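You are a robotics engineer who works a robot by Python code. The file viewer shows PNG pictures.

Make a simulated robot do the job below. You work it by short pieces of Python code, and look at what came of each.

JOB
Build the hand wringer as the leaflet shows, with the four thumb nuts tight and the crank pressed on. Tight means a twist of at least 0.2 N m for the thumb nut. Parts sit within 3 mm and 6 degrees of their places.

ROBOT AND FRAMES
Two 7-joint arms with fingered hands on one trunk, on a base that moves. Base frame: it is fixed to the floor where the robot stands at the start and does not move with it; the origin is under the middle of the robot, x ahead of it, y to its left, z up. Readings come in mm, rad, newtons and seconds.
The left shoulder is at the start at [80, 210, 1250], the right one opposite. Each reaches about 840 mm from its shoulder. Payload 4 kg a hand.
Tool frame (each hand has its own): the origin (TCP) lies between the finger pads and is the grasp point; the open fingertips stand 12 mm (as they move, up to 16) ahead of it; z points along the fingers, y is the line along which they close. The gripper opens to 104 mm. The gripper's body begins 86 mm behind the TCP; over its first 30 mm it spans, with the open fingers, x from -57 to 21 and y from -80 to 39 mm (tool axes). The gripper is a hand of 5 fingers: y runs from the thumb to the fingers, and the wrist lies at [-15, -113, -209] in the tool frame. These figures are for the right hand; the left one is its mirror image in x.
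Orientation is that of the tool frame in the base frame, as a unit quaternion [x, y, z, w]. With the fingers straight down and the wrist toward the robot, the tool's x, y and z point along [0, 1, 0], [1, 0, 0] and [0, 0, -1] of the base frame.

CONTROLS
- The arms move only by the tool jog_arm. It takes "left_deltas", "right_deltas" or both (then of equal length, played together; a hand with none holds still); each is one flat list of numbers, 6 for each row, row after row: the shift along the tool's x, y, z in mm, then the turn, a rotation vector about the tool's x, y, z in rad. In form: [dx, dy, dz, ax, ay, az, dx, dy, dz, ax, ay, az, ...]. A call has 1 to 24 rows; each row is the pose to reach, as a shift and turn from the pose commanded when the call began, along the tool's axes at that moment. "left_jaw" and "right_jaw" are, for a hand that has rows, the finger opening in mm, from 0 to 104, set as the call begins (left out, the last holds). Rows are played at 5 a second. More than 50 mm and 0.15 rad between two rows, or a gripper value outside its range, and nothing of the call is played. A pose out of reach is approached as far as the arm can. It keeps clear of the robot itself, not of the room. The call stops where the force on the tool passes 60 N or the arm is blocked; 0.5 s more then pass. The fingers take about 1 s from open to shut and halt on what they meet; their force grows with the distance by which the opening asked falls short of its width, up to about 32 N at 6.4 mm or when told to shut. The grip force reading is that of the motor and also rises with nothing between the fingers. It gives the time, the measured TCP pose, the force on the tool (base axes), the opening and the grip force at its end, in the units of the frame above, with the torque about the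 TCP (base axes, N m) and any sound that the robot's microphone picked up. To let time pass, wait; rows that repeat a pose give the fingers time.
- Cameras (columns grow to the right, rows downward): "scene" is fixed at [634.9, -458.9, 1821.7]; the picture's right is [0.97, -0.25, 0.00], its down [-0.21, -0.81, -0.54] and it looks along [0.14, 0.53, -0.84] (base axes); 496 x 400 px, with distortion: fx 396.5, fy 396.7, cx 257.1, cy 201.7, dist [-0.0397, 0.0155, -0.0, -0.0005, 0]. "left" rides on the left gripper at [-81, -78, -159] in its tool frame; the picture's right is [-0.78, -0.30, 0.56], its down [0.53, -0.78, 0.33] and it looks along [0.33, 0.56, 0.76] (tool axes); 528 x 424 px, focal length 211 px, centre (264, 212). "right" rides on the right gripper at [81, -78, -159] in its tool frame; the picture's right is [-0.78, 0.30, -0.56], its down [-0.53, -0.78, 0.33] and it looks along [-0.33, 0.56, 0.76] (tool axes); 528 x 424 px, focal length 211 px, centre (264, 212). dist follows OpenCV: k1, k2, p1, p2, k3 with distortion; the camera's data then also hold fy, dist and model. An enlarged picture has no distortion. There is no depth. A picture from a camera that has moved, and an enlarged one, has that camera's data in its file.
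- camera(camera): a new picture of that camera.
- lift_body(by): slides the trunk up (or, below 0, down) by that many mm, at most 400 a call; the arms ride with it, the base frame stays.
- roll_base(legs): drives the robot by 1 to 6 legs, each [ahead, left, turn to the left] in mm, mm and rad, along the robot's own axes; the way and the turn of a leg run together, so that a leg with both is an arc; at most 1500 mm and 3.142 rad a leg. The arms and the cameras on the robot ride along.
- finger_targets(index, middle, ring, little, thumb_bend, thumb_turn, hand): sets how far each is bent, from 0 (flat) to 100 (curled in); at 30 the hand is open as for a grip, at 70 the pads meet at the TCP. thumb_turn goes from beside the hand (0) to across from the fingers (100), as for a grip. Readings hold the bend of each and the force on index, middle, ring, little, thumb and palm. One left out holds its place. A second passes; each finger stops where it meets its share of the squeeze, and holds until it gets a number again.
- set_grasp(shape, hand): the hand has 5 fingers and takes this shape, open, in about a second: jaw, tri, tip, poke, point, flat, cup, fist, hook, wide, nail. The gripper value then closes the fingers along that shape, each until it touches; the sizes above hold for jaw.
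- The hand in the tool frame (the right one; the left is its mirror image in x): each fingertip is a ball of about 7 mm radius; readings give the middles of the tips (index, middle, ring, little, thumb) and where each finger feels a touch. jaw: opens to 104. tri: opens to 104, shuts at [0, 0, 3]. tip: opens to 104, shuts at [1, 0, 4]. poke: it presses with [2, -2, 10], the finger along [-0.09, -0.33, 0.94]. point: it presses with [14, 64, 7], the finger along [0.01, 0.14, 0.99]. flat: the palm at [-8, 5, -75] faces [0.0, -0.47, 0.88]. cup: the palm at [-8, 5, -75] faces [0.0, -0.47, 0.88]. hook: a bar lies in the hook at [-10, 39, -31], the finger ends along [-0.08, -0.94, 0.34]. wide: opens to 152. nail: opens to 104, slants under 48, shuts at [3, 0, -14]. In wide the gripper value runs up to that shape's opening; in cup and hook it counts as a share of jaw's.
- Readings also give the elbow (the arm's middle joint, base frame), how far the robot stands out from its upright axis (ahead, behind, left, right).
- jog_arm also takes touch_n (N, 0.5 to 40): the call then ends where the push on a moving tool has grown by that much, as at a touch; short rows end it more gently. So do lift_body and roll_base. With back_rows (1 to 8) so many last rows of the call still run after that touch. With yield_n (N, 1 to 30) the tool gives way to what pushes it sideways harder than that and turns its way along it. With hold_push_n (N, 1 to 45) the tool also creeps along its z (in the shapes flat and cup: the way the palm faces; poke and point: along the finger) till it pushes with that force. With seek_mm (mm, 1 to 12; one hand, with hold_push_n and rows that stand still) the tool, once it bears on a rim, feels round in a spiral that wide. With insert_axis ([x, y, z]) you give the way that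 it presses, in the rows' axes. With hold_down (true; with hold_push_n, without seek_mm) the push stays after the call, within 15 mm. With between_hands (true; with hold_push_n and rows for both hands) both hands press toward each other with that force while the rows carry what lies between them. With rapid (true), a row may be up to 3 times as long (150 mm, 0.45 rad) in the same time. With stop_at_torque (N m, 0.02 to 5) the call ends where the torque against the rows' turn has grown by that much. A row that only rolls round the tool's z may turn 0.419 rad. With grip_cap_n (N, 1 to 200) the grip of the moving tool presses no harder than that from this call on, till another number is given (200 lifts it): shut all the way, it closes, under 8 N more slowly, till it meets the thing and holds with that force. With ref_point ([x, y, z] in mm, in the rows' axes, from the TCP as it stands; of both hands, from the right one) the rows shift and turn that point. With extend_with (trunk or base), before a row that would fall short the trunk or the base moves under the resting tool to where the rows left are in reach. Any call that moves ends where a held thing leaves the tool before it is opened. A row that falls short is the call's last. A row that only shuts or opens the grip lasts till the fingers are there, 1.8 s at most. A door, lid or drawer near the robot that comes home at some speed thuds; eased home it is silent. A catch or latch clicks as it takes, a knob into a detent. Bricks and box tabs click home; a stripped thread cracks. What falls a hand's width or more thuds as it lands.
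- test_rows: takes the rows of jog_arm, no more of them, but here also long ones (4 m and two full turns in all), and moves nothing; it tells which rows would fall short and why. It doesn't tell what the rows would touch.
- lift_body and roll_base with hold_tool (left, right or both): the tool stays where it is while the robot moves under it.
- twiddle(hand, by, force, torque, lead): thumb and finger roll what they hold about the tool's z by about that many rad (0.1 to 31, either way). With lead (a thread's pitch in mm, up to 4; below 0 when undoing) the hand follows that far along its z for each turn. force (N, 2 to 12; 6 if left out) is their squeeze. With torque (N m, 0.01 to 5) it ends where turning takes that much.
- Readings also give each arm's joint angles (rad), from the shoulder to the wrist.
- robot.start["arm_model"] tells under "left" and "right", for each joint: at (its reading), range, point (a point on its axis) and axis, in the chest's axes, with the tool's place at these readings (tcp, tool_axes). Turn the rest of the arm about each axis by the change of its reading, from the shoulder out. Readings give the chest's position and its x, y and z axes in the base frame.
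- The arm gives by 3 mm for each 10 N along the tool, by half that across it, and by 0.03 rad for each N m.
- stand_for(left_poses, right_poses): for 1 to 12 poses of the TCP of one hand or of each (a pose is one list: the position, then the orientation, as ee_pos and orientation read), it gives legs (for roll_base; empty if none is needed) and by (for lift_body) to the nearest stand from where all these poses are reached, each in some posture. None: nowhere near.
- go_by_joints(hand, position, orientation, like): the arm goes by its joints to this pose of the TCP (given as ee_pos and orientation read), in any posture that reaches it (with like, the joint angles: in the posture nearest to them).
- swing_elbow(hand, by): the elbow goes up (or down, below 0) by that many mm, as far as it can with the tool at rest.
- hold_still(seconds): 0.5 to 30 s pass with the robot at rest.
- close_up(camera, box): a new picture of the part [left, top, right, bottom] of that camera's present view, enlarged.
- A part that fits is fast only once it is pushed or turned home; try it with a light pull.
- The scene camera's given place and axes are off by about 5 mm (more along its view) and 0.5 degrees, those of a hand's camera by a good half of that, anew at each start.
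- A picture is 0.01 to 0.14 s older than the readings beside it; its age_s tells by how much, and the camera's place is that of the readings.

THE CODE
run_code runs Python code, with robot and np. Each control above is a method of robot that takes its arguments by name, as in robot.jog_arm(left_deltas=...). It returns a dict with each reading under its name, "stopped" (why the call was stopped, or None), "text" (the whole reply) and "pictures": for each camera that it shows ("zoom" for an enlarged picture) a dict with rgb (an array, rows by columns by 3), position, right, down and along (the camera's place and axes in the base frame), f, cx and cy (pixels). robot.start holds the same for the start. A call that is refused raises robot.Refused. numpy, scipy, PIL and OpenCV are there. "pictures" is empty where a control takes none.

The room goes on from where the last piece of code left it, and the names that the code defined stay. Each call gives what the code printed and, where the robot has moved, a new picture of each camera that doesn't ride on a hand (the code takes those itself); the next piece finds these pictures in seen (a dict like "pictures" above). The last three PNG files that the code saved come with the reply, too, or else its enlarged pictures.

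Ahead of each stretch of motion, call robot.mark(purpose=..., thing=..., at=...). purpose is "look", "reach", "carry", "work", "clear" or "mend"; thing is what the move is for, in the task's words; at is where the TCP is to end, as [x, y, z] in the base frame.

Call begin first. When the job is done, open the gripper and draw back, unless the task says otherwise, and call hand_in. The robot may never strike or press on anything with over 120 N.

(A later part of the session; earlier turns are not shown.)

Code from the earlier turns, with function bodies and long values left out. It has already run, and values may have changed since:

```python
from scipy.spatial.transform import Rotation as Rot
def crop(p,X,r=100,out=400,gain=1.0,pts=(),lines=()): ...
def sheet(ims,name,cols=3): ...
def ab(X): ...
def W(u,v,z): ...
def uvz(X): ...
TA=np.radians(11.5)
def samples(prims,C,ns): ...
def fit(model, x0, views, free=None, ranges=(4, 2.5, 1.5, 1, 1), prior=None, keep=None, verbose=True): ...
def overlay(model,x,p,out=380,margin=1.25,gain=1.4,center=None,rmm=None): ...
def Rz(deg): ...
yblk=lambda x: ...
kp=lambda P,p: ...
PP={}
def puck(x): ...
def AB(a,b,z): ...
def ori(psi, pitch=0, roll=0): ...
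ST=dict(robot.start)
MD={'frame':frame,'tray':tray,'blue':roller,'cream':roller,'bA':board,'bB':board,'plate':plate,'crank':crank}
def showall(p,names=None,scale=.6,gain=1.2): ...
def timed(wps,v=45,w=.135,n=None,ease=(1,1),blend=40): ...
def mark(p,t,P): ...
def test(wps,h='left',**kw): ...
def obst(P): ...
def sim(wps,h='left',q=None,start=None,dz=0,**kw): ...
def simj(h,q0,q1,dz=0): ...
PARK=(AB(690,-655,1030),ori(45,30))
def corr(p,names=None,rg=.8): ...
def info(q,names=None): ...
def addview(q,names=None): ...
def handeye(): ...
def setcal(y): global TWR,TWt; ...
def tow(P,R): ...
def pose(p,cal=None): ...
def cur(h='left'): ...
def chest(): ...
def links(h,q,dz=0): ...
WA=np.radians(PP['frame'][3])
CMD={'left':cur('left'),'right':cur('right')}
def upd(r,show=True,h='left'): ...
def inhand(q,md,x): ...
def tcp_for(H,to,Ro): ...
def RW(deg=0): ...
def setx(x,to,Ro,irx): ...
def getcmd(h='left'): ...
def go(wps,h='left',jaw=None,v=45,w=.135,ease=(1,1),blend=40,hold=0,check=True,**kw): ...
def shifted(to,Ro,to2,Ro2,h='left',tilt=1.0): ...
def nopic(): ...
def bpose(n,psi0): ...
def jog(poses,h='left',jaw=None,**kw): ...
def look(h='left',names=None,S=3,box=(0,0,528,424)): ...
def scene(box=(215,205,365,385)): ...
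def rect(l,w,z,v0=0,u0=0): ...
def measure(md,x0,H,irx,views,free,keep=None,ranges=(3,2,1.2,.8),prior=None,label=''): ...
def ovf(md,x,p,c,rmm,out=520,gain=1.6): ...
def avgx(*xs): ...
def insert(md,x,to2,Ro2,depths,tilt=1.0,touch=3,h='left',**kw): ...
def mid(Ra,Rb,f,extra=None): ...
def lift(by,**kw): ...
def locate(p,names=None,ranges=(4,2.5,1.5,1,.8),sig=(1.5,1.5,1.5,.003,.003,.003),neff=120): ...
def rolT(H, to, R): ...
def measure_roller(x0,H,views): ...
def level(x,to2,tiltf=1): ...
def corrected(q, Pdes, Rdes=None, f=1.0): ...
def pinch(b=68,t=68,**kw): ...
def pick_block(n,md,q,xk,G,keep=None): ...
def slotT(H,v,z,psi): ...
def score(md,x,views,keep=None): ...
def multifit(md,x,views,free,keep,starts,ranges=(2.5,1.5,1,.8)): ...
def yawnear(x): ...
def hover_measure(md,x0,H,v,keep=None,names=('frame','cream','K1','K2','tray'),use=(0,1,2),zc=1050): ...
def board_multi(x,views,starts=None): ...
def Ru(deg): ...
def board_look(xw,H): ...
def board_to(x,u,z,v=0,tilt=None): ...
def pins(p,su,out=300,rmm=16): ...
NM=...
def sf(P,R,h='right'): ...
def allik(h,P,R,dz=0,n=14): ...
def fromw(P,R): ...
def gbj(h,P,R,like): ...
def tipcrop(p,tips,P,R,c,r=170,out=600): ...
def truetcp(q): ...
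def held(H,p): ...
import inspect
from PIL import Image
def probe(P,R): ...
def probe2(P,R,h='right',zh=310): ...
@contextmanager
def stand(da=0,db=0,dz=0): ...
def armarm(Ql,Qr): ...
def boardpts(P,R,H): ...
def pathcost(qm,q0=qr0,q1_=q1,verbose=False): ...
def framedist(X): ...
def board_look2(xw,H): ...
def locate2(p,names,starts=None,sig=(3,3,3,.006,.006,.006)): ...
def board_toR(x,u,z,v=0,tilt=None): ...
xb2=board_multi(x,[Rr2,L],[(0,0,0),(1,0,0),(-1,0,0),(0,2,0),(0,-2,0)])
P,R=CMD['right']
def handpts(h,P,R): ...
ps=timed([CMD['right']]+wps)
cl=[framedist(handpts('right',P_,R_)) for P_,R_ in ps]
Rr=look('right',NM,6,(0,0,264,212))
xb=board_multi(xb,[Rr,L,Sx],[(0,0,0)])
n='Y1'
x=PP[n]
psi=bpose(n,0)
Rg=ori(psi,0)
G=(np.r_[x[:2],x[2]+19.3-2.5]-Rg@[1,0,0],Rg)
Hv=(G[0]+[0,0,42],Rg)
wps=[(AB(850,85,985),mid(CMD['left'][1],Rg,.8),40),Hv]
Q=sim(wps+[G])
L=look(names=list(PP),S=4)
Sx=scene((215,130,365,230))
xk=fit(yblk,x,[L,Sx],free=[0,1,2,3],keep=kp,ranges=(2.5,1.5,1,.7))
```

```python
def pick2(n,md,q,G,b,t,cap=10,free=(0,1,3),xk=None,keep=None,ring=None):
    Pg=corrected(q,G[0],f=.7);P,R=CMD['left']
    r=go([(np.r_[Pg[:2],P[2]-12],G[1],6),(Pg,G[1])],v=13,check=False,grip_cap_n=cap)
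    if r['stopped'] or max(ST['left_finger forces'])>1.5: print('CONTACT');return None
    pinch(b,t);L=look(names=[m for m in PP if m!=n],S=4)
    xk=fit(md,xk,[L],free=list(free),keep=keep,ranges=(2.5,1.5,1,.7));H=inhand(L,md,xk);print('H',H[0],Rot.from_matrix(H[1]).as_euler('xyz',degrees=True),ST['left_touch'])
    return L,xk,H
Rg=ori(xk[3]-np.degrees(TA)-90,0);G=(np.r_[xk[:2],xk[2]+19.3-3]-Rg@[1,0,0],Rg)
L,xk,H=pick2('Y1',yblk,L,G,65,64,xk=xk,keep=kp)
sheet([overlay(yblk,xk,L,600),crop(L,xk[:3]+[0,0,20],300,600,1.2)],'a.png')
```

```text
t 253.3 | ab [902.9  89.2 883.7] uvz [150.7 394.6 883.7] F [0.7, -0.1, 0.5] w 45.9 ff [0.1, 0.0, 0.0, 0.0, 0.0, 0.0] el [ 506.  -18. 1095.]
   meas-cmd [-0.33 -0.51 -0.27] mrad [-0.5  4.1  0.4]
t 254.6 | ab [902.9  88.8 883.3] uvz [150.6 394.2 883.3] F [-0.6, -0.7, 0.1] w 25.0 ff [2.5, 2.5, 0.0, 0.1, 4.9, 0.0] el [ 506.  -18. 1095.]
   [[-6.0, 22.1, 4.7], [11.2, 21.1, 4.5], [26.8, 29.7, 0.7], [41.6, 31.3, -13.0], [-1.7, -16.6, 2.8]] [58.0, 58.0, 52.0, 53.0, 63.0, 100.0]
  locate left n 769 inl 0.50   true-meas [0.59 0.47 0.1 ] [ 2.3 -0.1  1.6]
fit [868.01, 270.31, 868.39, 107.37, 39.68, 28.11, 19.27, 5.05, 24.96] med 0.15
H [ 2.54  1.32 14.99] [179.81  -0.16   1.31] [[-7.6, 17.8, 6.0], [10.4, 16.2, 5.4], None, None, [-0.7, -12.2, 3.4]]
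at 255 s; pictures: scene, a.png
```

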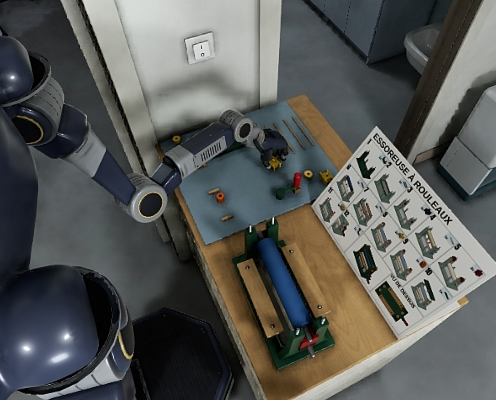

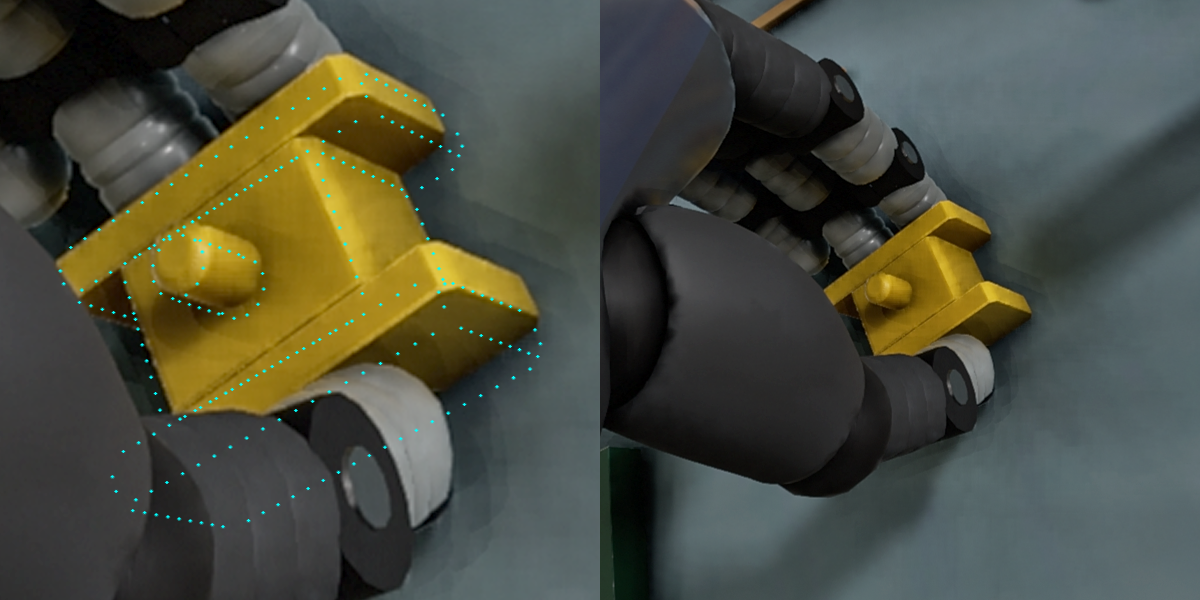

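```python
def refit(md,x,views,keep,starts,free=(0,1,3),ranges=(3,2,1.2,.8)):
    out=[]
    for d in starts:
        y=np.array(x,float)
        for i,v in d.items(): y[i]+=v
        y=fit(md,y,views,free=list(free),keep=keep,ranges=ranges,verbose=False);out.append((score(md,y,views,keep),y))
    out.sort(key=lambda o:-o[0].sum());print('  refit',[(np.round(s,2).tolist(),np.round(y[list(free)],2).tolist()) for s,y in out[:2]]);return out[0][1]
xk=refit(yblk,xk,[L],kp,[{0:a,1:b,3:c} for a in(0,2) for b in(-1.5,1.5) for c in(-5,0,5)])
H=inhand(L,yblk,xk);print('H',H[0],Rot.from_matrix(H[1]).as_euler('xyz',degrees=True))
sheet([overlay(yblk,xk,L,600)],'a.png')
T=slotT(H,-125,1066,-94);print(uvz(T[0]))
P,R=CMD['left']
wps=[(P+[0,0,60],R,20),(AB(850,10,1050),mid(R,T[1],.3),60),(W(10,130,1115),mid(R,T[1],.75),60),(T[0]+RW()@[0,30,28],T[1],25),T]
Q=sim(wps+[(T[0]-[0,0,60],T[1])]);print(np.round(Q[-1],2))
def objpts(md,x,H,P,R):
    pr,_,_=md(x);Pp,_=samples(pr,np.array([100,100,100.]),[]);Pq,_=samples(pr,np.array([-100,-100,-100.]),[]);return np.r_[Pp,Pq][::3]@(R@H[1]).T+P+R@H[0]
def pathclear(wps,md,x,H,h='left',skip=3,**kw):
    ps=timed([CMD[h]]+wps,v=12,w=.04);out={}
    for j,(P,R) in enumerate(ps):
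        sets={'hand':(handpts(h,P,R),9)}
        if md is not None: sets['obj']=(objpts(md,x,H,P,R),0)
        for nm,(X,rad) in sets.items():
            d=framedist(X);A=ab(X);d['crankh']=(np.hypot(np.hypot(A[:,0]-925,A[:,1]+20),np.maximum(A[:,2]-939,0))-11).min() if 'crank' in PP and PP['crank'][2]<900 else 999
            o=obst(X);d['leaflet']=o['leaflet'].min();d['wall']=o['wall'].min()
            for k,v in d.items():
                if v-rad<out.get(nm+'/'+k,(1e9,))[0]: out[nm+'/'+k]=(round(float(v-rad)),round(j/len(ps),2))
    print('  path',{k:v for k,v in out.items() if v[0]<40});return min(v[0] for v in out.values())
pathclear(wps,yblk,xk,H)
```

```text
refit [([0.66], [869.4, 270.42, 113.04]), ([0.66], [869.4, 270.42, 113.04])]
H [ 2.2   2.67 14.98] [179.83  -0.18  -4.35]
[  -2.04 -122.22 1080.98]
  left clear: {} mg 0.06(j6,row 12) end 0.57 el [ 522. -128. 1146.]
[-0.88  0.82  0.24  0.99  0.37 -1.44 -1.  ]
  path {'hand/stud': (20, 0.98), 'obj/upright': (37, 0.98), 'obj/stud': (12, 0.98)}
at 255 s; pictures: a.png
```

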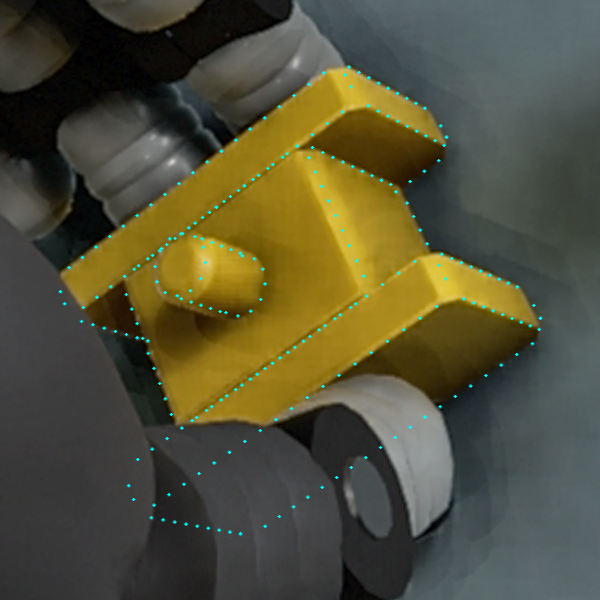

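```python
T=slotT(H,-125,1043,-94)
wps=[(P+[0,0,60],R,20),(AB(850,10,1050),mid(R,T[1],.3),60),(W(10,130,1118),mid(R,T[1],.75),60),(T[0]+[0,0,52],T[1],26),T]
c=pathclear(wps,yblk,xk,H)
if c>=4:
    mark('carry','yellow block',T[0]-[0,0,40]);xY=PP.pop('Y1')
    r=go(wps)
    print(ST['left_joint angles'],ST['left_touch'])
    xh,vs=hover_measure(yblk,xk,H,-125,kp,zc=1040)
```

```text
path {'hand/upright': (18, 0.99), 'hand/stud': (13, 0.97), 'hand/blue': (39, 0.99), 'obj/upright': (14, 0.99), 'obj/stud': (8, 0.99), 'obj/blue': (36, 0.99)}
  left clear: {} mg 0.04(j6,row 12) end 0.48 el [ 529. -135. 1155.]
t 259.4 | ab [ 717.7 -417.4 1057.7] uvz [  -2.3 -122.6 1057.7] F [-0.1, 0.3, -0.4] w 24.6 ff [3.2, 3.5, 0.0, 0.1, 6.7, 0.1] el [ 523. -134. 1159.]
   meas-cmd [-0.22 -0.38 -0.31] mrad [ 2.2  1.  -4.7]
[-0.881, 0.857, 0.232, 1.049, 0.36, -1.527, -0.963] [[-7.5, 18.1, 5.5], [11.5, 17.0, 6.1], None, None, [-0.9, -11.1, 3.0]]
  locate left n 739 inl 0.47   true-meas [ 1.29  1.02 -1.09] [ 0.2 -3.2  0.8]
  locate right n 1460 inl 0.51   true-meas [ 1.43 -0.5   0.3 ] [ 3.8 -6.3  1.2]
 predicted [   1.18 -124.49 1041.6 ] yaw -0.22 [ 0.12 -0.14]
   [0.6  0.44 0.48] [   0.87 -124.76 1042.53] yaw -1.86 [1.73 2.79]
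   [0.6  0.44 0.48] [   0.88 -124.75 1042.52] yaw -1.84 [1.76 2.8 ]
   [0.6  0.44 0.48] [   0.87 -124.74 1042.51] yaw -1.83 [1.76 2.79]
at 259 s; pictures: scene, a.png
```

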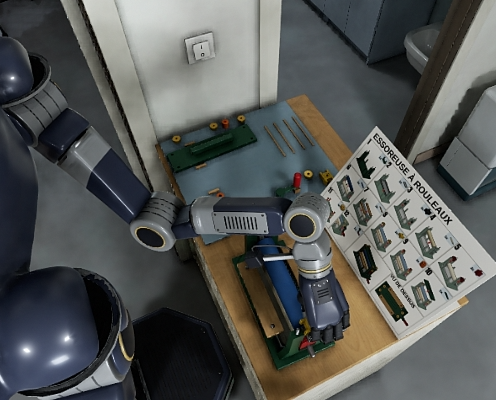

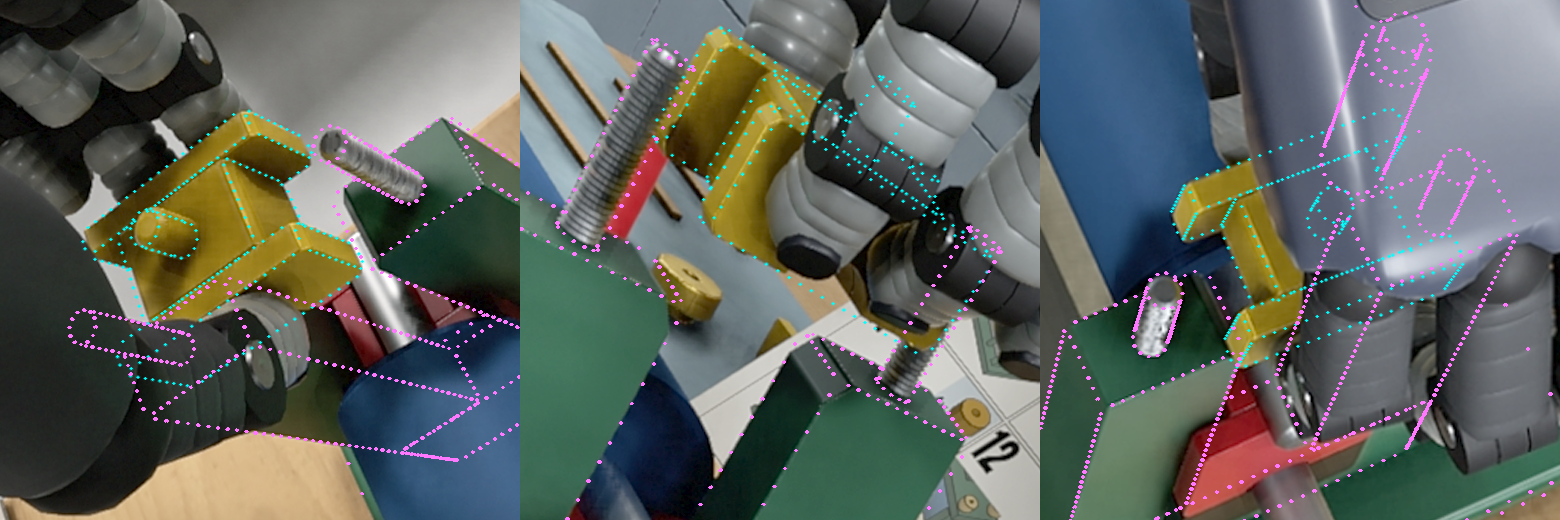

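```python
r=insert(yblk,xh,W(0,-125,0),yawnear(xh),[2,6,11,15,19,24,29,33,36.5],touch=3)
names=[n for n in NM]
L=look(names=names,S=4);Rr=look('right',names,6,(0,0,264,212))
x=xh.copy();x[:3]=W(0,-125,xh[2]-(1057.7-cur()[0][2]));x[3]=np.degrees(WA)+180*np.round((xh[3]-np.degrees(WA))/180);x[9:]=0
x=multifit(yblk,x,[L,Rr],[0,1,2,3,9,10],kp,[(0,0,0,0,0)])
sheet([ovf(yblk,x,p,W(0,-125,1010),48) for p in (L,Rr)],'a.png')
```

```text
t 261.7 | ab [ 718.1 -415.9 1019.4] uvz [  -2.  -121.  1019.4] F [-1.1, 0.3, -0.6] w 24.2 ff [3.3, 3.4, 0.0, 0.1, 6.8, 0.1] el [ 509. -122. 1138.]
  locate left n 668 inl 0.51   true-meas [ 0.1  -0.71  1.01] [-1.4  0.1 -4.8]
  locate right n 1432 inl 0.50   true-meas [ 1.53 -0.31  0.19] [ 3.4 -6.   1.4]
   [0.52 0.31] [   0.18 -125.   1006.46] yaw 0.20 [ 0.5  -0.89]
at 262 s; pictures: scene, a.png
```

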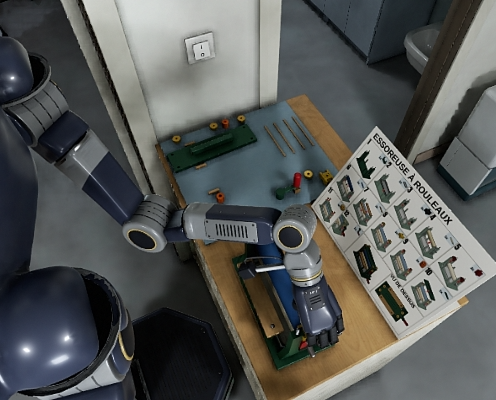

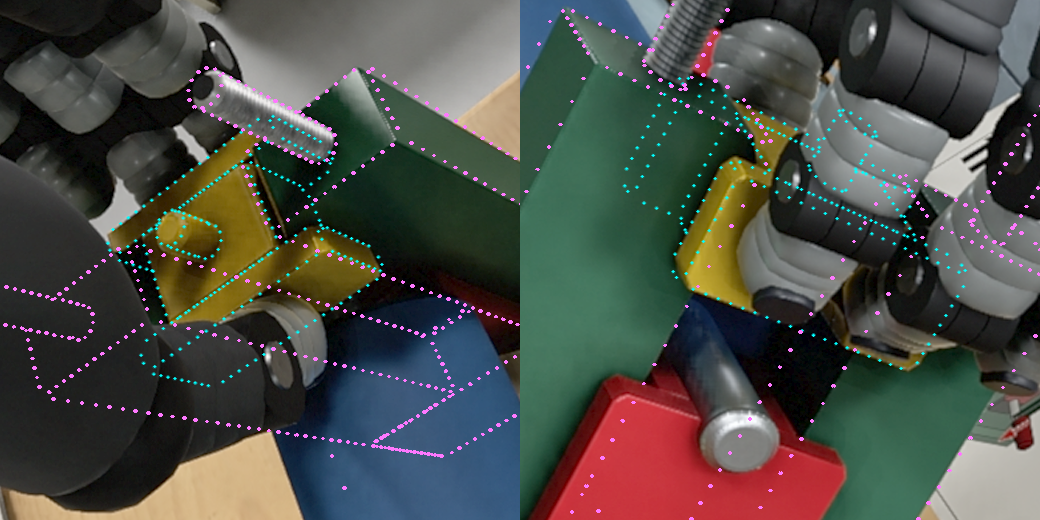

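```python
n='Y2';x=PP[n];psi=bpose(n,0);print(psi)
P,R=CMD['left']
for pit in (0,6,12):
    Rg=ori(psi,pit);G=(np.r_[x[:2],x[2]+19.3-3]-Rg@[1,0,0],Rg);Hv=(G[0]+[0,0,45],Rg)
    wps=[(P+[0,0,75],R,25),(W(40,60,1110),mid(R,Rg,.35),60),(AB(960,-40,1040),mid(R,Rg,.9),50),Hv]
    Q=sim(wps+[G]);print(pit,np.round(Q[-1],2));test(wps+[G])
pathclear(wps,None,None,None)
nopic()
```

```text
0.03663133731251378
  left clear: {} mg 0.29(j6,row 6) end 0.31 el [ 621.  -19. 1173.]
0 [-0.18  0.94  0.52  0.34 -0.43 -0.6   0.  ]
20 rows: every row is in reach
  left clear: {} mg 0.33(j6,row 6) end 0.46 el [ 598.  -29. 1152.]
6 [-0.24  0.84  0.59  0.49 -0.39 -0.52 -0.07]
20 rows: every row is in reach
  left clear: {} mg 0.36(j6,row 5) end 0.55 el [ 579.  -37. 1137.]
12 [-0.3   0.76  0.65  0.59 -0.34 -0.42 -0.14]
20 rows: every row is in reach
  path {'hand/upright': (2, 0.02), 'hand/stud': (12, 0.05), 'hand/blue': (5, 0.0), 'hand/crankh': (29, 0.93), 'hand/leaflet': (34, 0.85)}
at 262 s; pictures: scene, x.png
```

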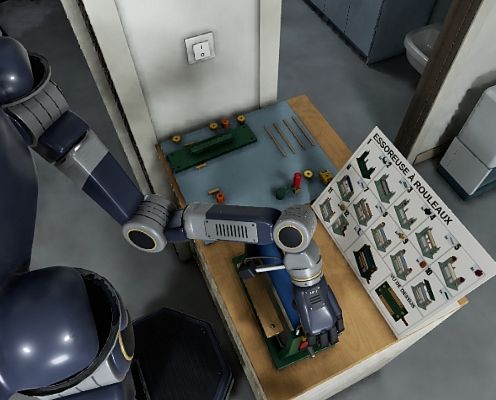

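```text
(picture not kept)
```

```python
mark('clear','yellow block',P+[0,0,60])
r=jog([(P,R),(P+[0,0,1],R)],jaw=46)
Rg=ori(psi,5);G=(np.r_[x[:2],x[2]+19.3-3]-Rg@[1,0,0],Rg);Hv=(G[0]+[0,0,42],Rg)
Rr=look('right',NM,6,(0,0,264,212))
y=np.r_[W(0,-125,986),np.degrees(WA),xY[4:9],0,0]
y=multifit(yblk,y,[Rr],[2],None,[(0,0,0,0,0),(0,0,3,0,0)]);sheet([ovf(yblk,y,Rr,W(0,-125,1000),48)],'a.png');PP['Y1']=y;NM.append('Y1')
wps=[(P+[0,0,75],R,25),(W(40,60,1110),mid(R,Rg,.35),60),(AB(960,-30,1040),mid(R,Rg,.9),50),Hv]
mark('reach','yellow block',G[0])
r=go(wps)
print(ST['left_joint angles'])
L=look(names=list(PP),S=4);Sx=scene((280,140,365,230))
xk=fit(yblk,x,[L,Sx],free=[0,1,2,3],keep=kp,ranges=(2.5,1.5,1,.7));print(ab(xk[:3]))
sheet([overlay(yblk,xk,L,600),crop(L,xk[:3]+[0,0,20],300,600,1.2)],'b.png')
```

```text
t 262.6 | ab [ 717.  -417.6 1022.7] uvz [  -3.1 -122.8 1022.7] F [0.3, 0.0, -0.1] w 37.0 ff [0.0, 0.0, 0.0, 0.0, 0.0, 0.0] el [ 509. -122. 1138.]
  locate right n 1396 inl 0.50   true-meas [ 1.66 -0.3  -0.11] [ 4.2 -3.8  1.9]
   [0.27] [  -0.   -125.    986.61] yaw 0.00 [0. 0.]
   [0.21] [  -0.   -125.    988.87] yaw 0.00 [0. 0.]
  left clear: {} mg 0.32(j6,row 6) end 0.63 el [ 595.  -38. 1152.]
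t 267.5 | ab [1025.6  -26.7  926.3] uvz [280.4 286.7 926.3] F [-0.2, 0.0, 0.2] w 45.6 ff [0.0, 0.0, 0.1, 0.1, 0.0, 0.1] el [ 591.  -35. 1155.]
   meas-cmd [ 1.52 -0.85 -0.07] mrad [ 1.6 -0.7 -6.5]
[-0.283, 0.833, 0.572, 0.66, -0.353, -0.684, -0.096]
  locate left n 430 inl 0.53   true-meas [-0.39  1.23 -0.75] [ 2.4 -5.7  1.9]
fit [1009.1, 180.59, 867.02, 101.82, 39.68, 28.11, 19.27, 5.05, 24.96] med 0.14
[1024.84  -24.22  867.02]
at 268 s; pictures: scene, a.png, b.png
```

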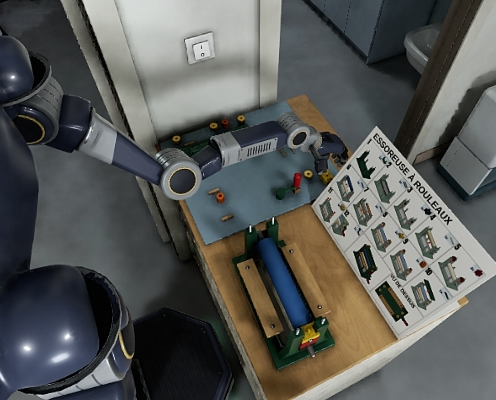

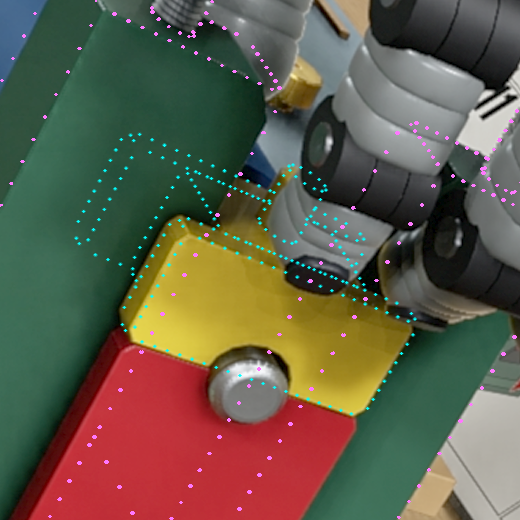

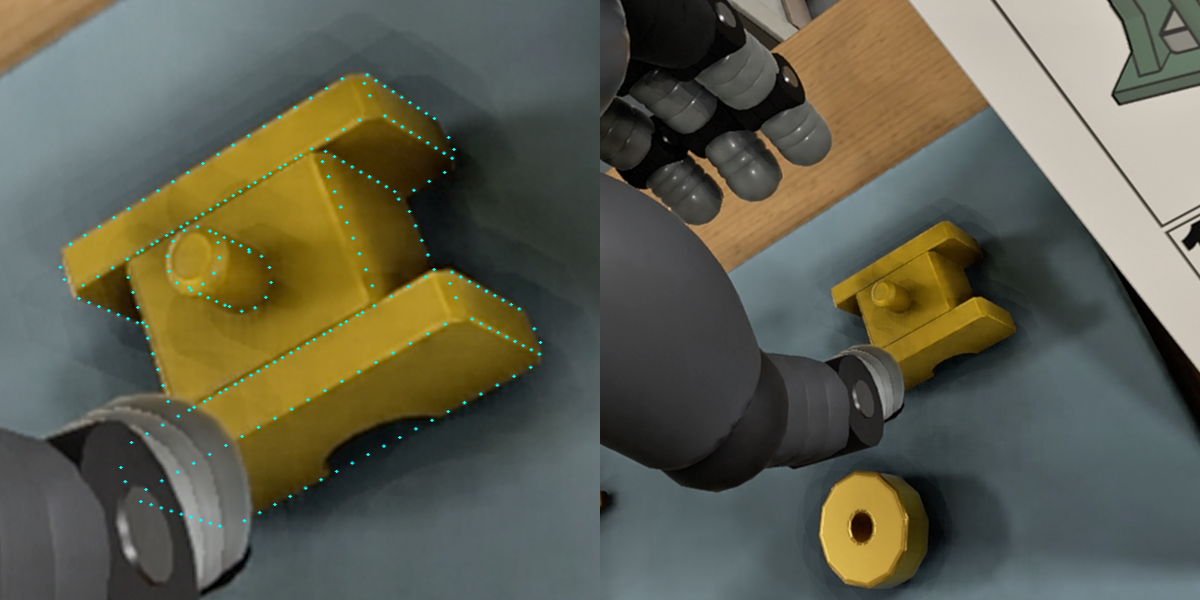

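```python
Rg=ori(xk[3]-np.degrees(TA)-90,5);G=(np.r_[xk[:2],867.3+19.3-3]-Rg@[1,1.5,0],Rg)
L,xk,H=pick2('Y2',yblk,L,G,66,64,xk=xk,keep=kp)
xk=refit(yblk,xk,[L],kp,[{0:a,1:b,3:c} for a in(-1,1.5) for b in(-1.5,1.5) for c in(-5,0,5)])
H=inhand(L,yblk,xk);print('H',H[0],Rot.from_matrix(H[1]).as_euler('xyz',degrees=True))
sheet([overlay(yblk,xk,L,600)],'a.png')
T=slotT(H,125,1043,-94);print(uvz(T[0]))
P,R=CMD['left']
wps=[(P+[0,0,70],R,25),(AB(900,-20,1050),mid(R,T[1],.4),60),(T[0]+RW()@[30,60,62],mid(R,T[1],.9),30),(T[0]+[0,0,52],T[1],26),T]
Q=sim(wps+[(T[0]-[0,0,40],T[1])]);print(np.round(Q[-1],2));c=pathclear(wps,yblk,xk,H)
```

```text
t 269.1 | ab [1021.9  -25.8  884.2] uvz [276.7 287.4 884.2] F [-0.1, -0.2, 0.1] w 45.6 ff [0.1, 0.0, 0.1, 0.1, 0.0, 0.1] el [ 595.  -32. 1157.]
   meas-cmd [-0.48 -0.56  0.18] mrad [ 6.8 -0.2 -1.2]
t 270.4 | ab [1022.   -25.9  884.6] uvz [276.7 287.3 884.6] F [0.3, 0.7, -0.1] w 25.5 ff [1.6, 1.2, 0.0, 0.1, 2.7, 0.1] el [ 595.  -32. 1157.]
   [[-7.2, 20.3, 4.9], [11.3, 20.0, 6.1], [26.5, 31.5, 0.0], [42.1, 33.7, -13.5], [-1.0, -19.5, 4.1]] [59.0, 59.0, 52.0, 52.0, 61.0, 100.0]
  locate left n 155 inl 0.51   true-meas [ 1.03  1.5  -0.85] [-2.  -3.5  1.7]
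fit [1009.93, 180.91, 867.02, 102.84, 39.68, 28.11, 19.27, 5.05, 24.96] med 0.15
H [ 0.52  0.83 16.9 ] [-174.66   -0.04   -1.  ] [[-7.5, 14.9, 4.8], [11.5, 13.8, 5.0], None, None, [-1.7, -13.0, 4.4]]
  refit [([0.62], [1009.93, 180.92, 102.83]), ([0.62], [1009.93, 180.92, 102.83])]
H [ 0.53  0.83 16.9 ] [-174.66   -0.04   -0.99]
[  -0.53  127.41 1059.75]
  left clear: {} mg 0.01(j6,row 13) end 0.23 el [ 497.   18. 1084.]
[-0.16  0.42 -0.04  1.55  0.77 -1.78 -1.21]
  path {'hand/upright': (20, 0.98), 'hand/stud': (12, 0.96), 'hand/crankh': (21, 0.0), 'hand/leaflet': (38, 0.2), 'obj/upright': (14, 0.98), 'obj/stud': (8, 0.98), 'obj/blue': (36, 0.98), 'obj/leaflet': (39, 0.2)}
at 270 s; pictures: scene, a.png
```

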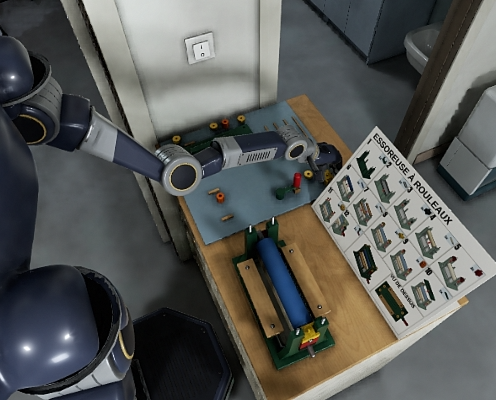

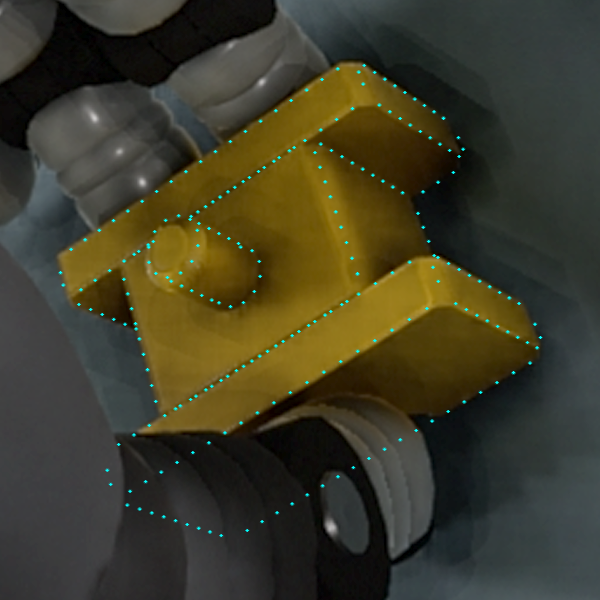

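```python
mark('carry','yellow block',T[0]-[0,0,40]);xY=PP.pop('Y2')
r=go(wps)
print(ST['left_joint angles'],ST['left_touch'])
xh,vs=hover_measure(yblk,xk,H,125,kp,zc=1040)
```

```text
left clear: {} mg 0.00(j6,row 13) end 0.14 el [ 515.   12. 1092.]
t 275.1 | ab [ 734.5 -167.8 1059.3] uvz [  -1.2  127.6 1059.3] F [-0.3, -0.5, -0.1] w 24.4 ff [2.4, 2.5, 0.0, 0.0, 4.8, 0.0] el [ 513.   24. 1094.]
   meas-cmd [-0.73  0.08 -0.49] mrad [-1.8  2.2  4.8]
[-0.098, 0.482, -0.117, 1.609, 0.829, -1.843, -1.103] [[-6.7, 15.0, 5.3], [11.3, 14.8, 5.3], None, None, [0.2, -13.3, 3.9]]
  locate left n 1561 inl 0.45   true-meas [1.81 0.71 0.04] [-3.  -0.5 -2. ]
  locate right n 1538 inl 0.50   true-meas [ 1.42 -0.54  0.31] [ 3.2 -6.2  1.2]
 predicted [   1.14  125.56 1042.56] yaw 0.16 [-0.26  0.13]
   [0.51 0.38 0.43] [   0.95  126.34 1043.9 ] yaw -2.59 [-0.56  2.19]
   [0.52 0.38 0.41] [   0.95  126.38 1043.93] yaw -2.54 [-0.54  2.24]
   [0.51 0.38 0.41] [   1.05  126.32 1043.93] yaw -2.41 [-0.85  1.65]
at 275 s; pictures: scene, a.png
```

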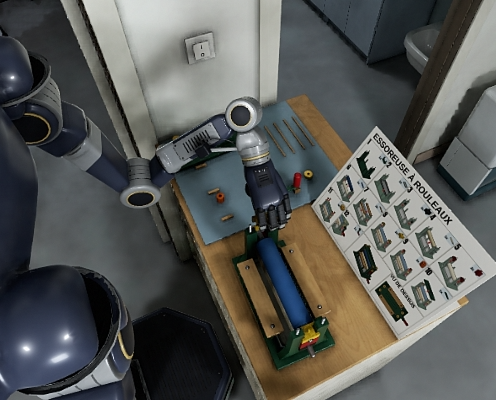

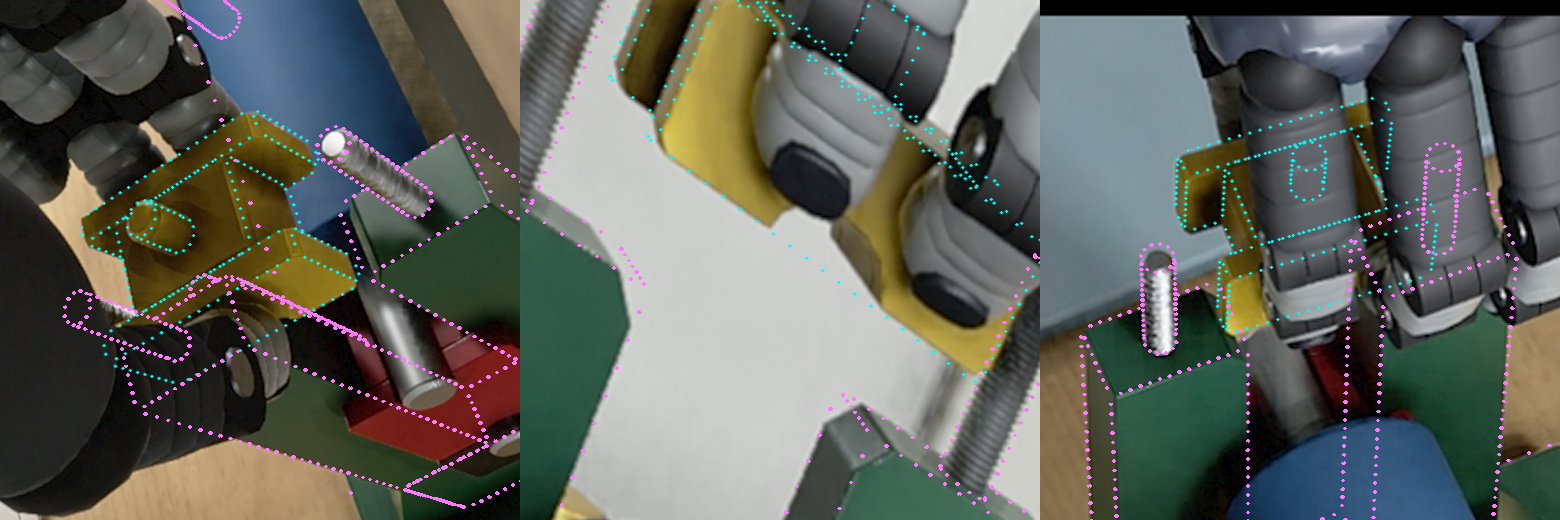

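```python
z0=cur()[0][2]
r=insert(yblk,xh,W(0,125,0),yawnear(xh),[2,6,11,15,19,24,29,34,37,39],touch=3)
L=look(names=NM,S=4);Rr=look('right',NM,6,(0,0,264,212))
x=xh.copy();x[:3]=W(0,125,xh[2]-(z0-cur()[0][2]));x[3]=np.degrees(WA)+180*np.round((xh[3]-np.degrees(WA))/180);x[9:]=0
x=multifit(yblk,x,[L],[0,1,2,3,9,10],kp,[(0,0,0,0,0)])
sheet([ovf(yblk,x,p,W(0,125,1010),48) for p in (L,Rr)],'a.png')
```

```text
t 277.4 | ab [ 732.9 -168.4 1021.6] uvz [  -2.9  126.9 1021.6] F [0.5, 0.1, -0.8] w 24.4 ff [2.6, 2.7, 0.0, 0.0, 4.9, 0.0] el [ 486.   29. 1083.]
  locate left n 1533 inl 0.47   true-meas [ 1.32  0.96 -0.27] [-1.1  0.  -2.7]
  locate right n 1526 inl 0.48   true-meas [ 1.36 -0.62  0.05] [ 3.9 -6.3  1.1]
   [0.48] [  -0.42  125.8  1005.92] yaw -0.30 [ 1.22 -0.51]
at 277 s; pictures: scene, a.png
```

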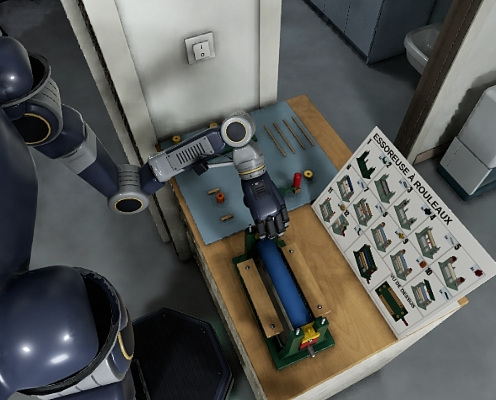

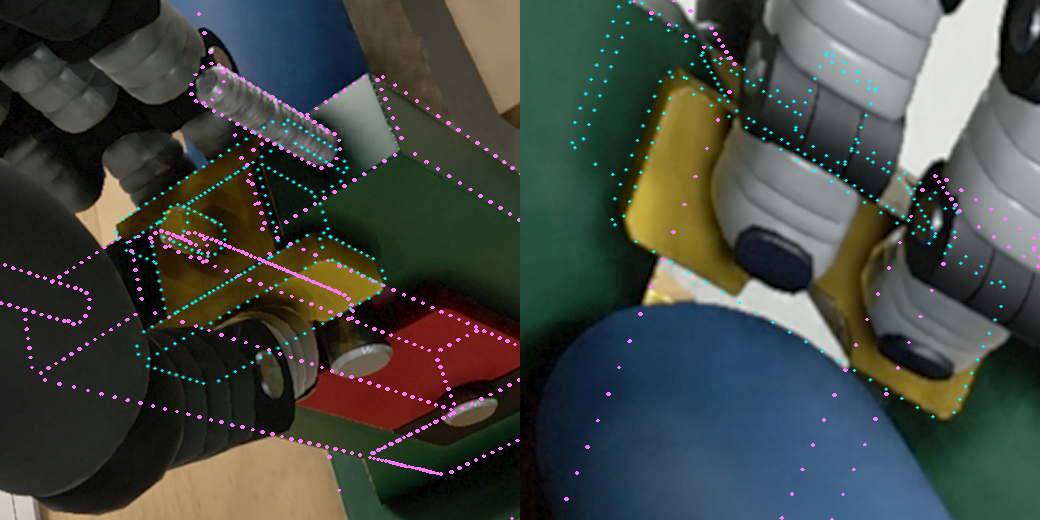

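```python
P,R=CMD['left']
mark('clear','yellow block',P+[0,0,60])
r=jog([(P,R),(P+[0,0,1],R)],jaw=38)
L=look(names=NM,S=4)
y=np.r_[W(0,125,986.5),np.degrees(WA),xY[4:9],0,0]
y=multifit(yblk,y,[L],[0,1,2],kp,[(0,0,0,0,0),(0,0,3,0,0)]);im1=ovf(yblk,y,L,W(0,125,1000),48);PP['Y2']=y;NM.append('Y2')
x=PP['O1'];Rg=ori(-50,1);G=(np.r_[x[:2],x[2]+21.2-2.5]-Rg@[2,1,0],Rg);Hv=(G[0]+[0,0,42],Rg)
wps=[(P+[0,0,62],R,22),(AB(715,0,1060),mid(R,Rg,.7),45),Hv]
Q=sim(wps+[G]);print(np.round(Q[-1],2));c=pathclear(wps,None,None,None)
if abs(y[2]-986.3)<1.5:
    mark('reach','orange spacer',G[0])
    r=go(wps)
    L=look(names=list(PP),S=4);Sx=scene((190,170,260,230))
    xk=fit(puck,x,[L,Sx],free=[0,1,2],ranges=(2.5,1.5,1,.7));print(ab(xk[:3]))
    sheet([im1,overlay(puck,xk,L,520),crop(L,xk[:3]+[0,0,20],300,520,1.2)],'b.png')
else: sheet([im1],'b.png')
```

```text
t 279.1 | ab [ 733.1 -168.5 1021.3] uvz [  -2.7  126.8 1021.3] F [-0.4, -0.2, 0.3] w 35.7 ff [0.0, 0.1, 0.0, 0.0, 0.1, 0.1] el [ 483.   26. 1079.]
  locate left n 1528 inl 0.49   true-meas [1.87 0.74 1.12] [-1.9 -1.7 -3.1]
   [0.44] [  0.18 123.38 984.5 ] yaw 0.00 [0. 0.]
   [0.44] [  0.17 123.39 984.52] yaw 0.00 [0. 0.]
  left clear: {} mg 0.08(j6,row 5) end 0.59 el [ 370.   24. 1066.]
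[ 0.27 -0.03  0.14  1.62  0.65 -1.42 -1.33]
  path {'hand/upright': (8, 0.0), 'hand/stud': (13, 0.0), 'hand/blue': (8, 0.0)}
at 279 s; pictures: scene, b.png
```

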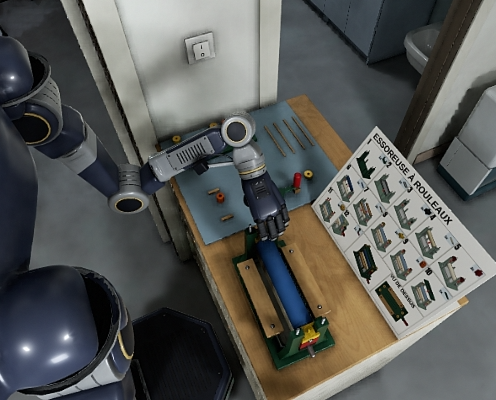

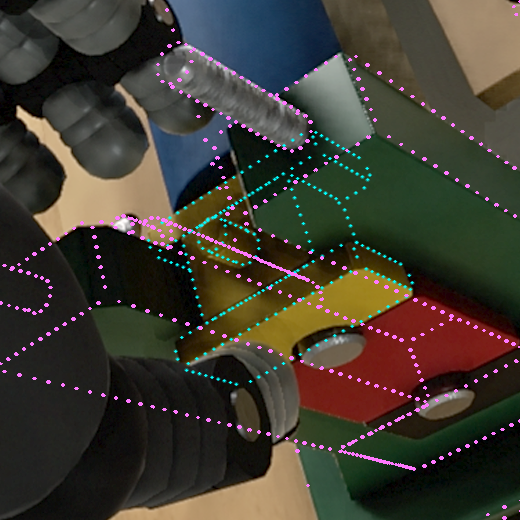

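```python
Lsave=L
mark('reach','orange spacer',G[0])
r=go(wps)
L=look(names=list(PP),S=4);Sx=scene((190,170,365,385));Rr=look('right',NM,6,(0,0,264,212))
xk=fit(puck,x,[L,Sx],free=[0,1,2],ranges=(2.5,1.5,1,.7));print(ab(xk[:3]))
for n,v,vs in (('Y2',125,[Sx,Rr,Lsave]),('Y1',-125,[Sx,Rr])):
    y=np.r_[W(0,v,986),np.degrees(WA),xY[4:9],0,0];PP[n]=multifit(yblk,y,vs,[0,1,2],None,[(0,0,0,0,0),(0,1,0,0,0),(0,-1,0,0,0)],ranges=(1.5,1,.8))
sheet([overlay(puck,xk,L,520),crop(L,xk[:3]+[0,0,20],300,520,1.2),ovf(yblk,PP['Y1'],Rr,W(0,-125,1005),35),ovf(yblk,PP['Y1'],Sx,W(0,-125,1005),35),ovf(yblk,PP['Y2'],Sx,W(0,125,1005),35),ovf(yblk,PP['Y2'],Rr,W(0,125,1005),35)],'b.png')
```

```text
left clear: {} mg 0.08(j6,row 5) end 0.47 el [ 377.   26. 1065.]
t 281.9 | ab [707.4  46.4 930.7] uvz [-41.8 339.6 930.7] F [0.4, 0.0, 0.3] w 35.6 ff [0.0, 0.0, 0.0, 0.0, 0.0, 0.0] el [ 373.   25. 1066.]
   meas-cmd [-1.11  1.84  0.84] mrad [ 2.4  2.3 -1.9]
  locate left n 1022 inl 0.48   true-meas [ 1.06 -0.02 -0.41] [-3.6 -3.5 -0.1]
  locate right n 1620 inl 0.47   true-meas [ 1.34 -0.51  0.3 ] [ 3.4 -6.2  1.1]
fit [687.13, 185.58, 868.84, 10.91, 21.16, 3.98, 0.0, 0.0] med 0.11
[710.33  44.87 868.84]
   [0.39 0.27 0.49] [ -0.64 124.34 986.48] yaw 0.00 [0. 0.]
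   [0.39 0.26 0.49] [ -0.64 124.32 986.45] yaw 0.00 [0. 0.]
   [0.39 0.26 0.49] [ -0.64 124.32 986.44] yaw 0.00 [0. 0.]
   [0.57 0.44] [  -0.86 -125.46  986.93] yaw 0.00 [0. 0.]
   [0.57 0.44] [  -0.86 -125.46  986.93] yaw 0.00 [0. 0.]
   [0.57 0.44] [  -0.86 -125.46  986.93] yaw 0.00 [0. 0.]
at 282 s; pictures: scene, b.png
```

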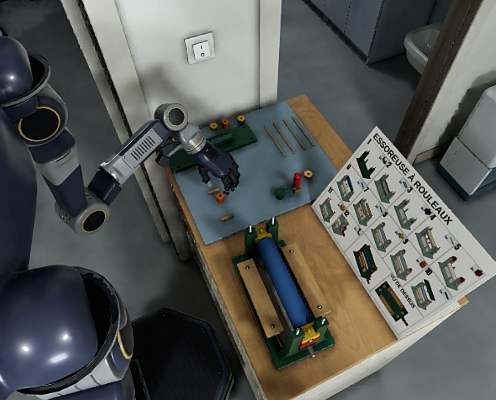

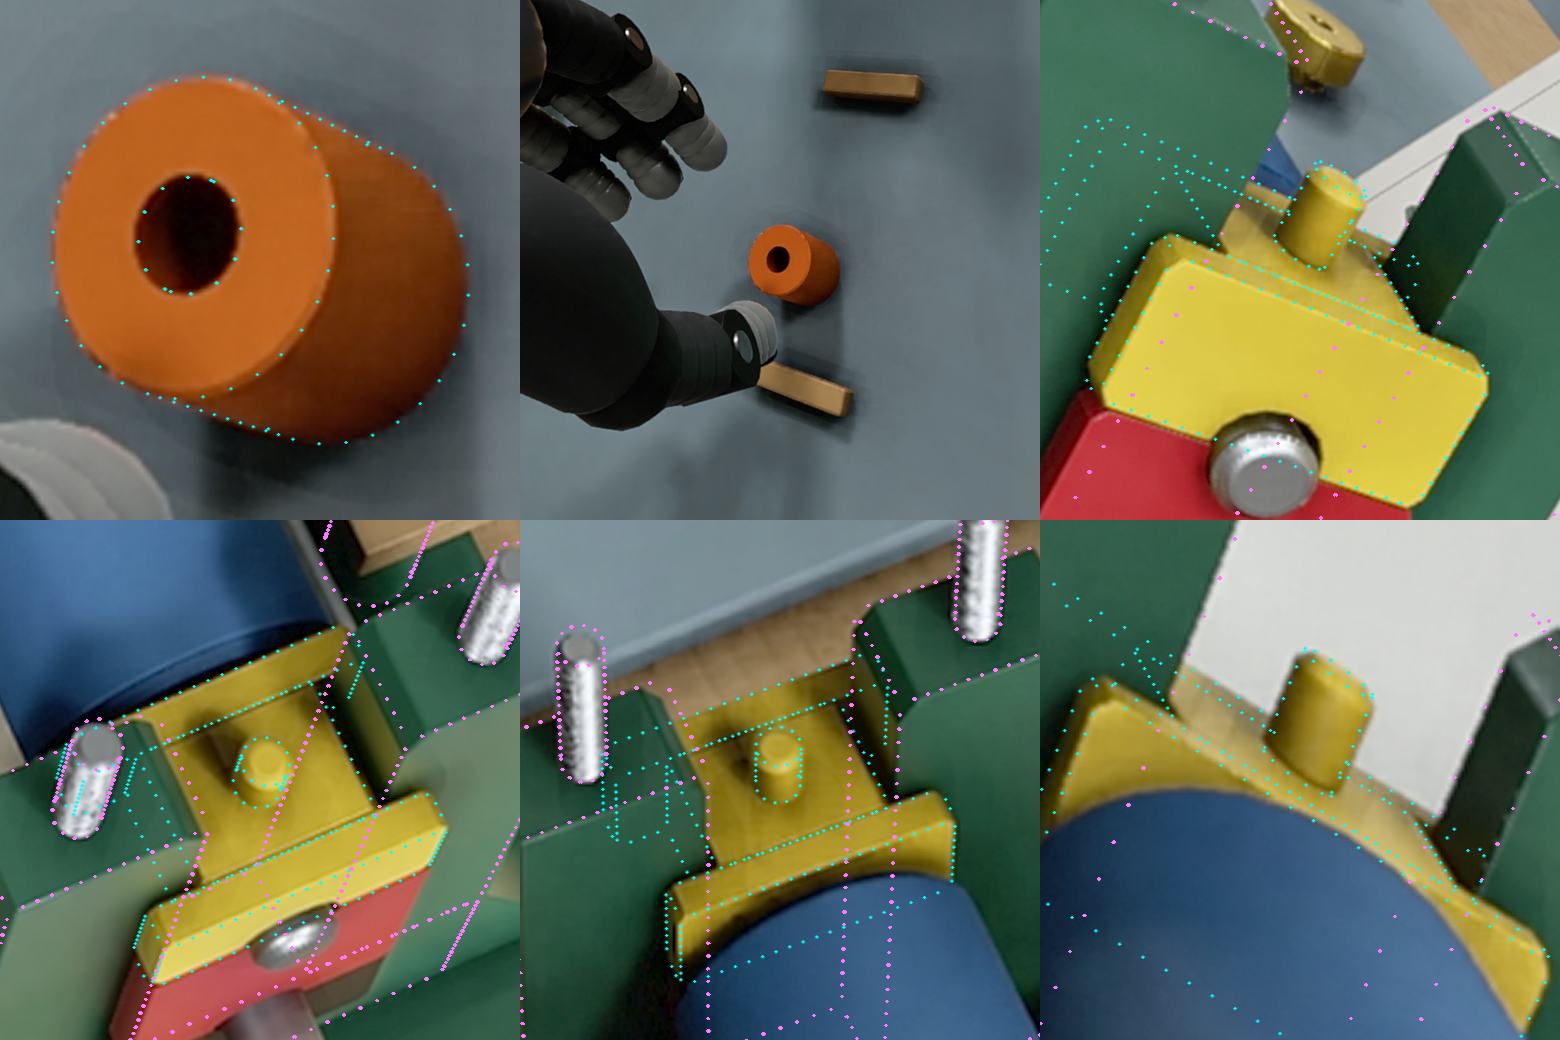

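```python
G=(np.r_[xk[:2],xk[2]+21.2-2.5]-Rg@[2,1,0],Rg)
L,xk,H=pick2('O1',puck,L,G,69,66,cap=9,free=(0,1),xk=xk)
xk=refit(puck,xk,[L],None,[{0:a,1:b} for a in(-2,0,2) for b in(-2,0,2)],free=(0,1))
H=inhand(L,puck,xk);print('H',H[0],Rot.from_matrix(H[1]).as_euler('xyz',degrees=True))
sheet([overlay(puck,xk,L,520),crop(L,xk[:3]+[0,0,20],300,520,1.2)],'a.png')
def roundT(H,to,psi):
    # tool pose that holds the part upright at `to`, fingers toward psi
    R=H[1].T;y=R[:,1];D=Rz(psi+np.degrees(TA)-np.degrees(np.arctan2(y[1],y[0])));R=D@R;return to-R@H[0],R
T=roundT(H,W(-.8,-125.4,1034),-93.6);print(uvz(T[0]))
P,R=CMD['left']
wps=[(P+[0,0,70],R,25),(AB(715,-40,1075),mid(R,T[1],.6),60),(W(0,100,1115),mid(R,T[1],.9),60),(T[0]+[0,0,58],T[1],30),T]
Q=sim(wps+[(T[0]-[0,0,30],T[1])]);print(np.round(Q[-1],2));c=pathclear(wps,puck,xk,H)
```

```text
t 283.4 | ab [708.3  43.4 886.5] uvz [-40.7 336.7 886.5] F [-0.6, 0.3, -0.4] w 35.6 ff [0.0, 0.0, 0.1, 0.1, 0.0, 0.0] el [ 367.   25. 1069.]
   meas-cmd [ 0.34  0.36 -0.75] mrad [ 0.6  1.5 -1.9]
t 284.7 | ab [708.4  43.4 886.5] uvz [-40.6 336.7 886.5] F [1.0, 0.9, 0.3] w 17.7 ff [0.2, 0.5, 0.0, 0.0, 0.8, 0.0] el [ 367.   25. 1069.]
   [[-7.2, 17.7, 5.3], [11.5, 17.8, 5.0], [27.5, 27.1, -0.7], [43.1, 28.9, -12.3], [-1.0, -15.2, 2.8]] [60.0, 61.0, 55.0, 55.0, 65.0, 100.0]
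  locate left n 511 inl 0.40   true-meas [1.37 0.96 0.65] [-2.1 -0.8 -5.3]
fit [691.46, 183.99, 868.84, 10.91, 21.16, 3.98, 0.0, 0.0] med 0.19
H [ 2.31  3.63 18.35] [-179.29   -0.74   51.08] [[-2.7, 12.7, 3.9], [7.9, 11.8, 4.9], None, None, [1.1, -8.2, 3.6]]
  refit [([0.74], [691.46, 183.99]), ([0.73], [691.46, 183.99])]
H [ 2.32  3.64 18.35] [-179.29   -0.74   51.08]
[  -3.09 -121.44 1052.29]
  left clear: {} mg 0.02(j6,row 5) end 0.71 el [ 567.  -70. 1142.]
[-0.58  0.79 -0.36  1.05  0.71 -1.3  -0.73]
  path {'hand/upright': (10, 0.98), 'hand/stud': (10, 0.98), 'hand/blue': (33, 0.98), 'obj/upright': (5, 0.98), 'obj/stud': (13, 0.93), 'obj/blue': (27, 0.98)}
at 285 s; pictures: scene, a.png
```

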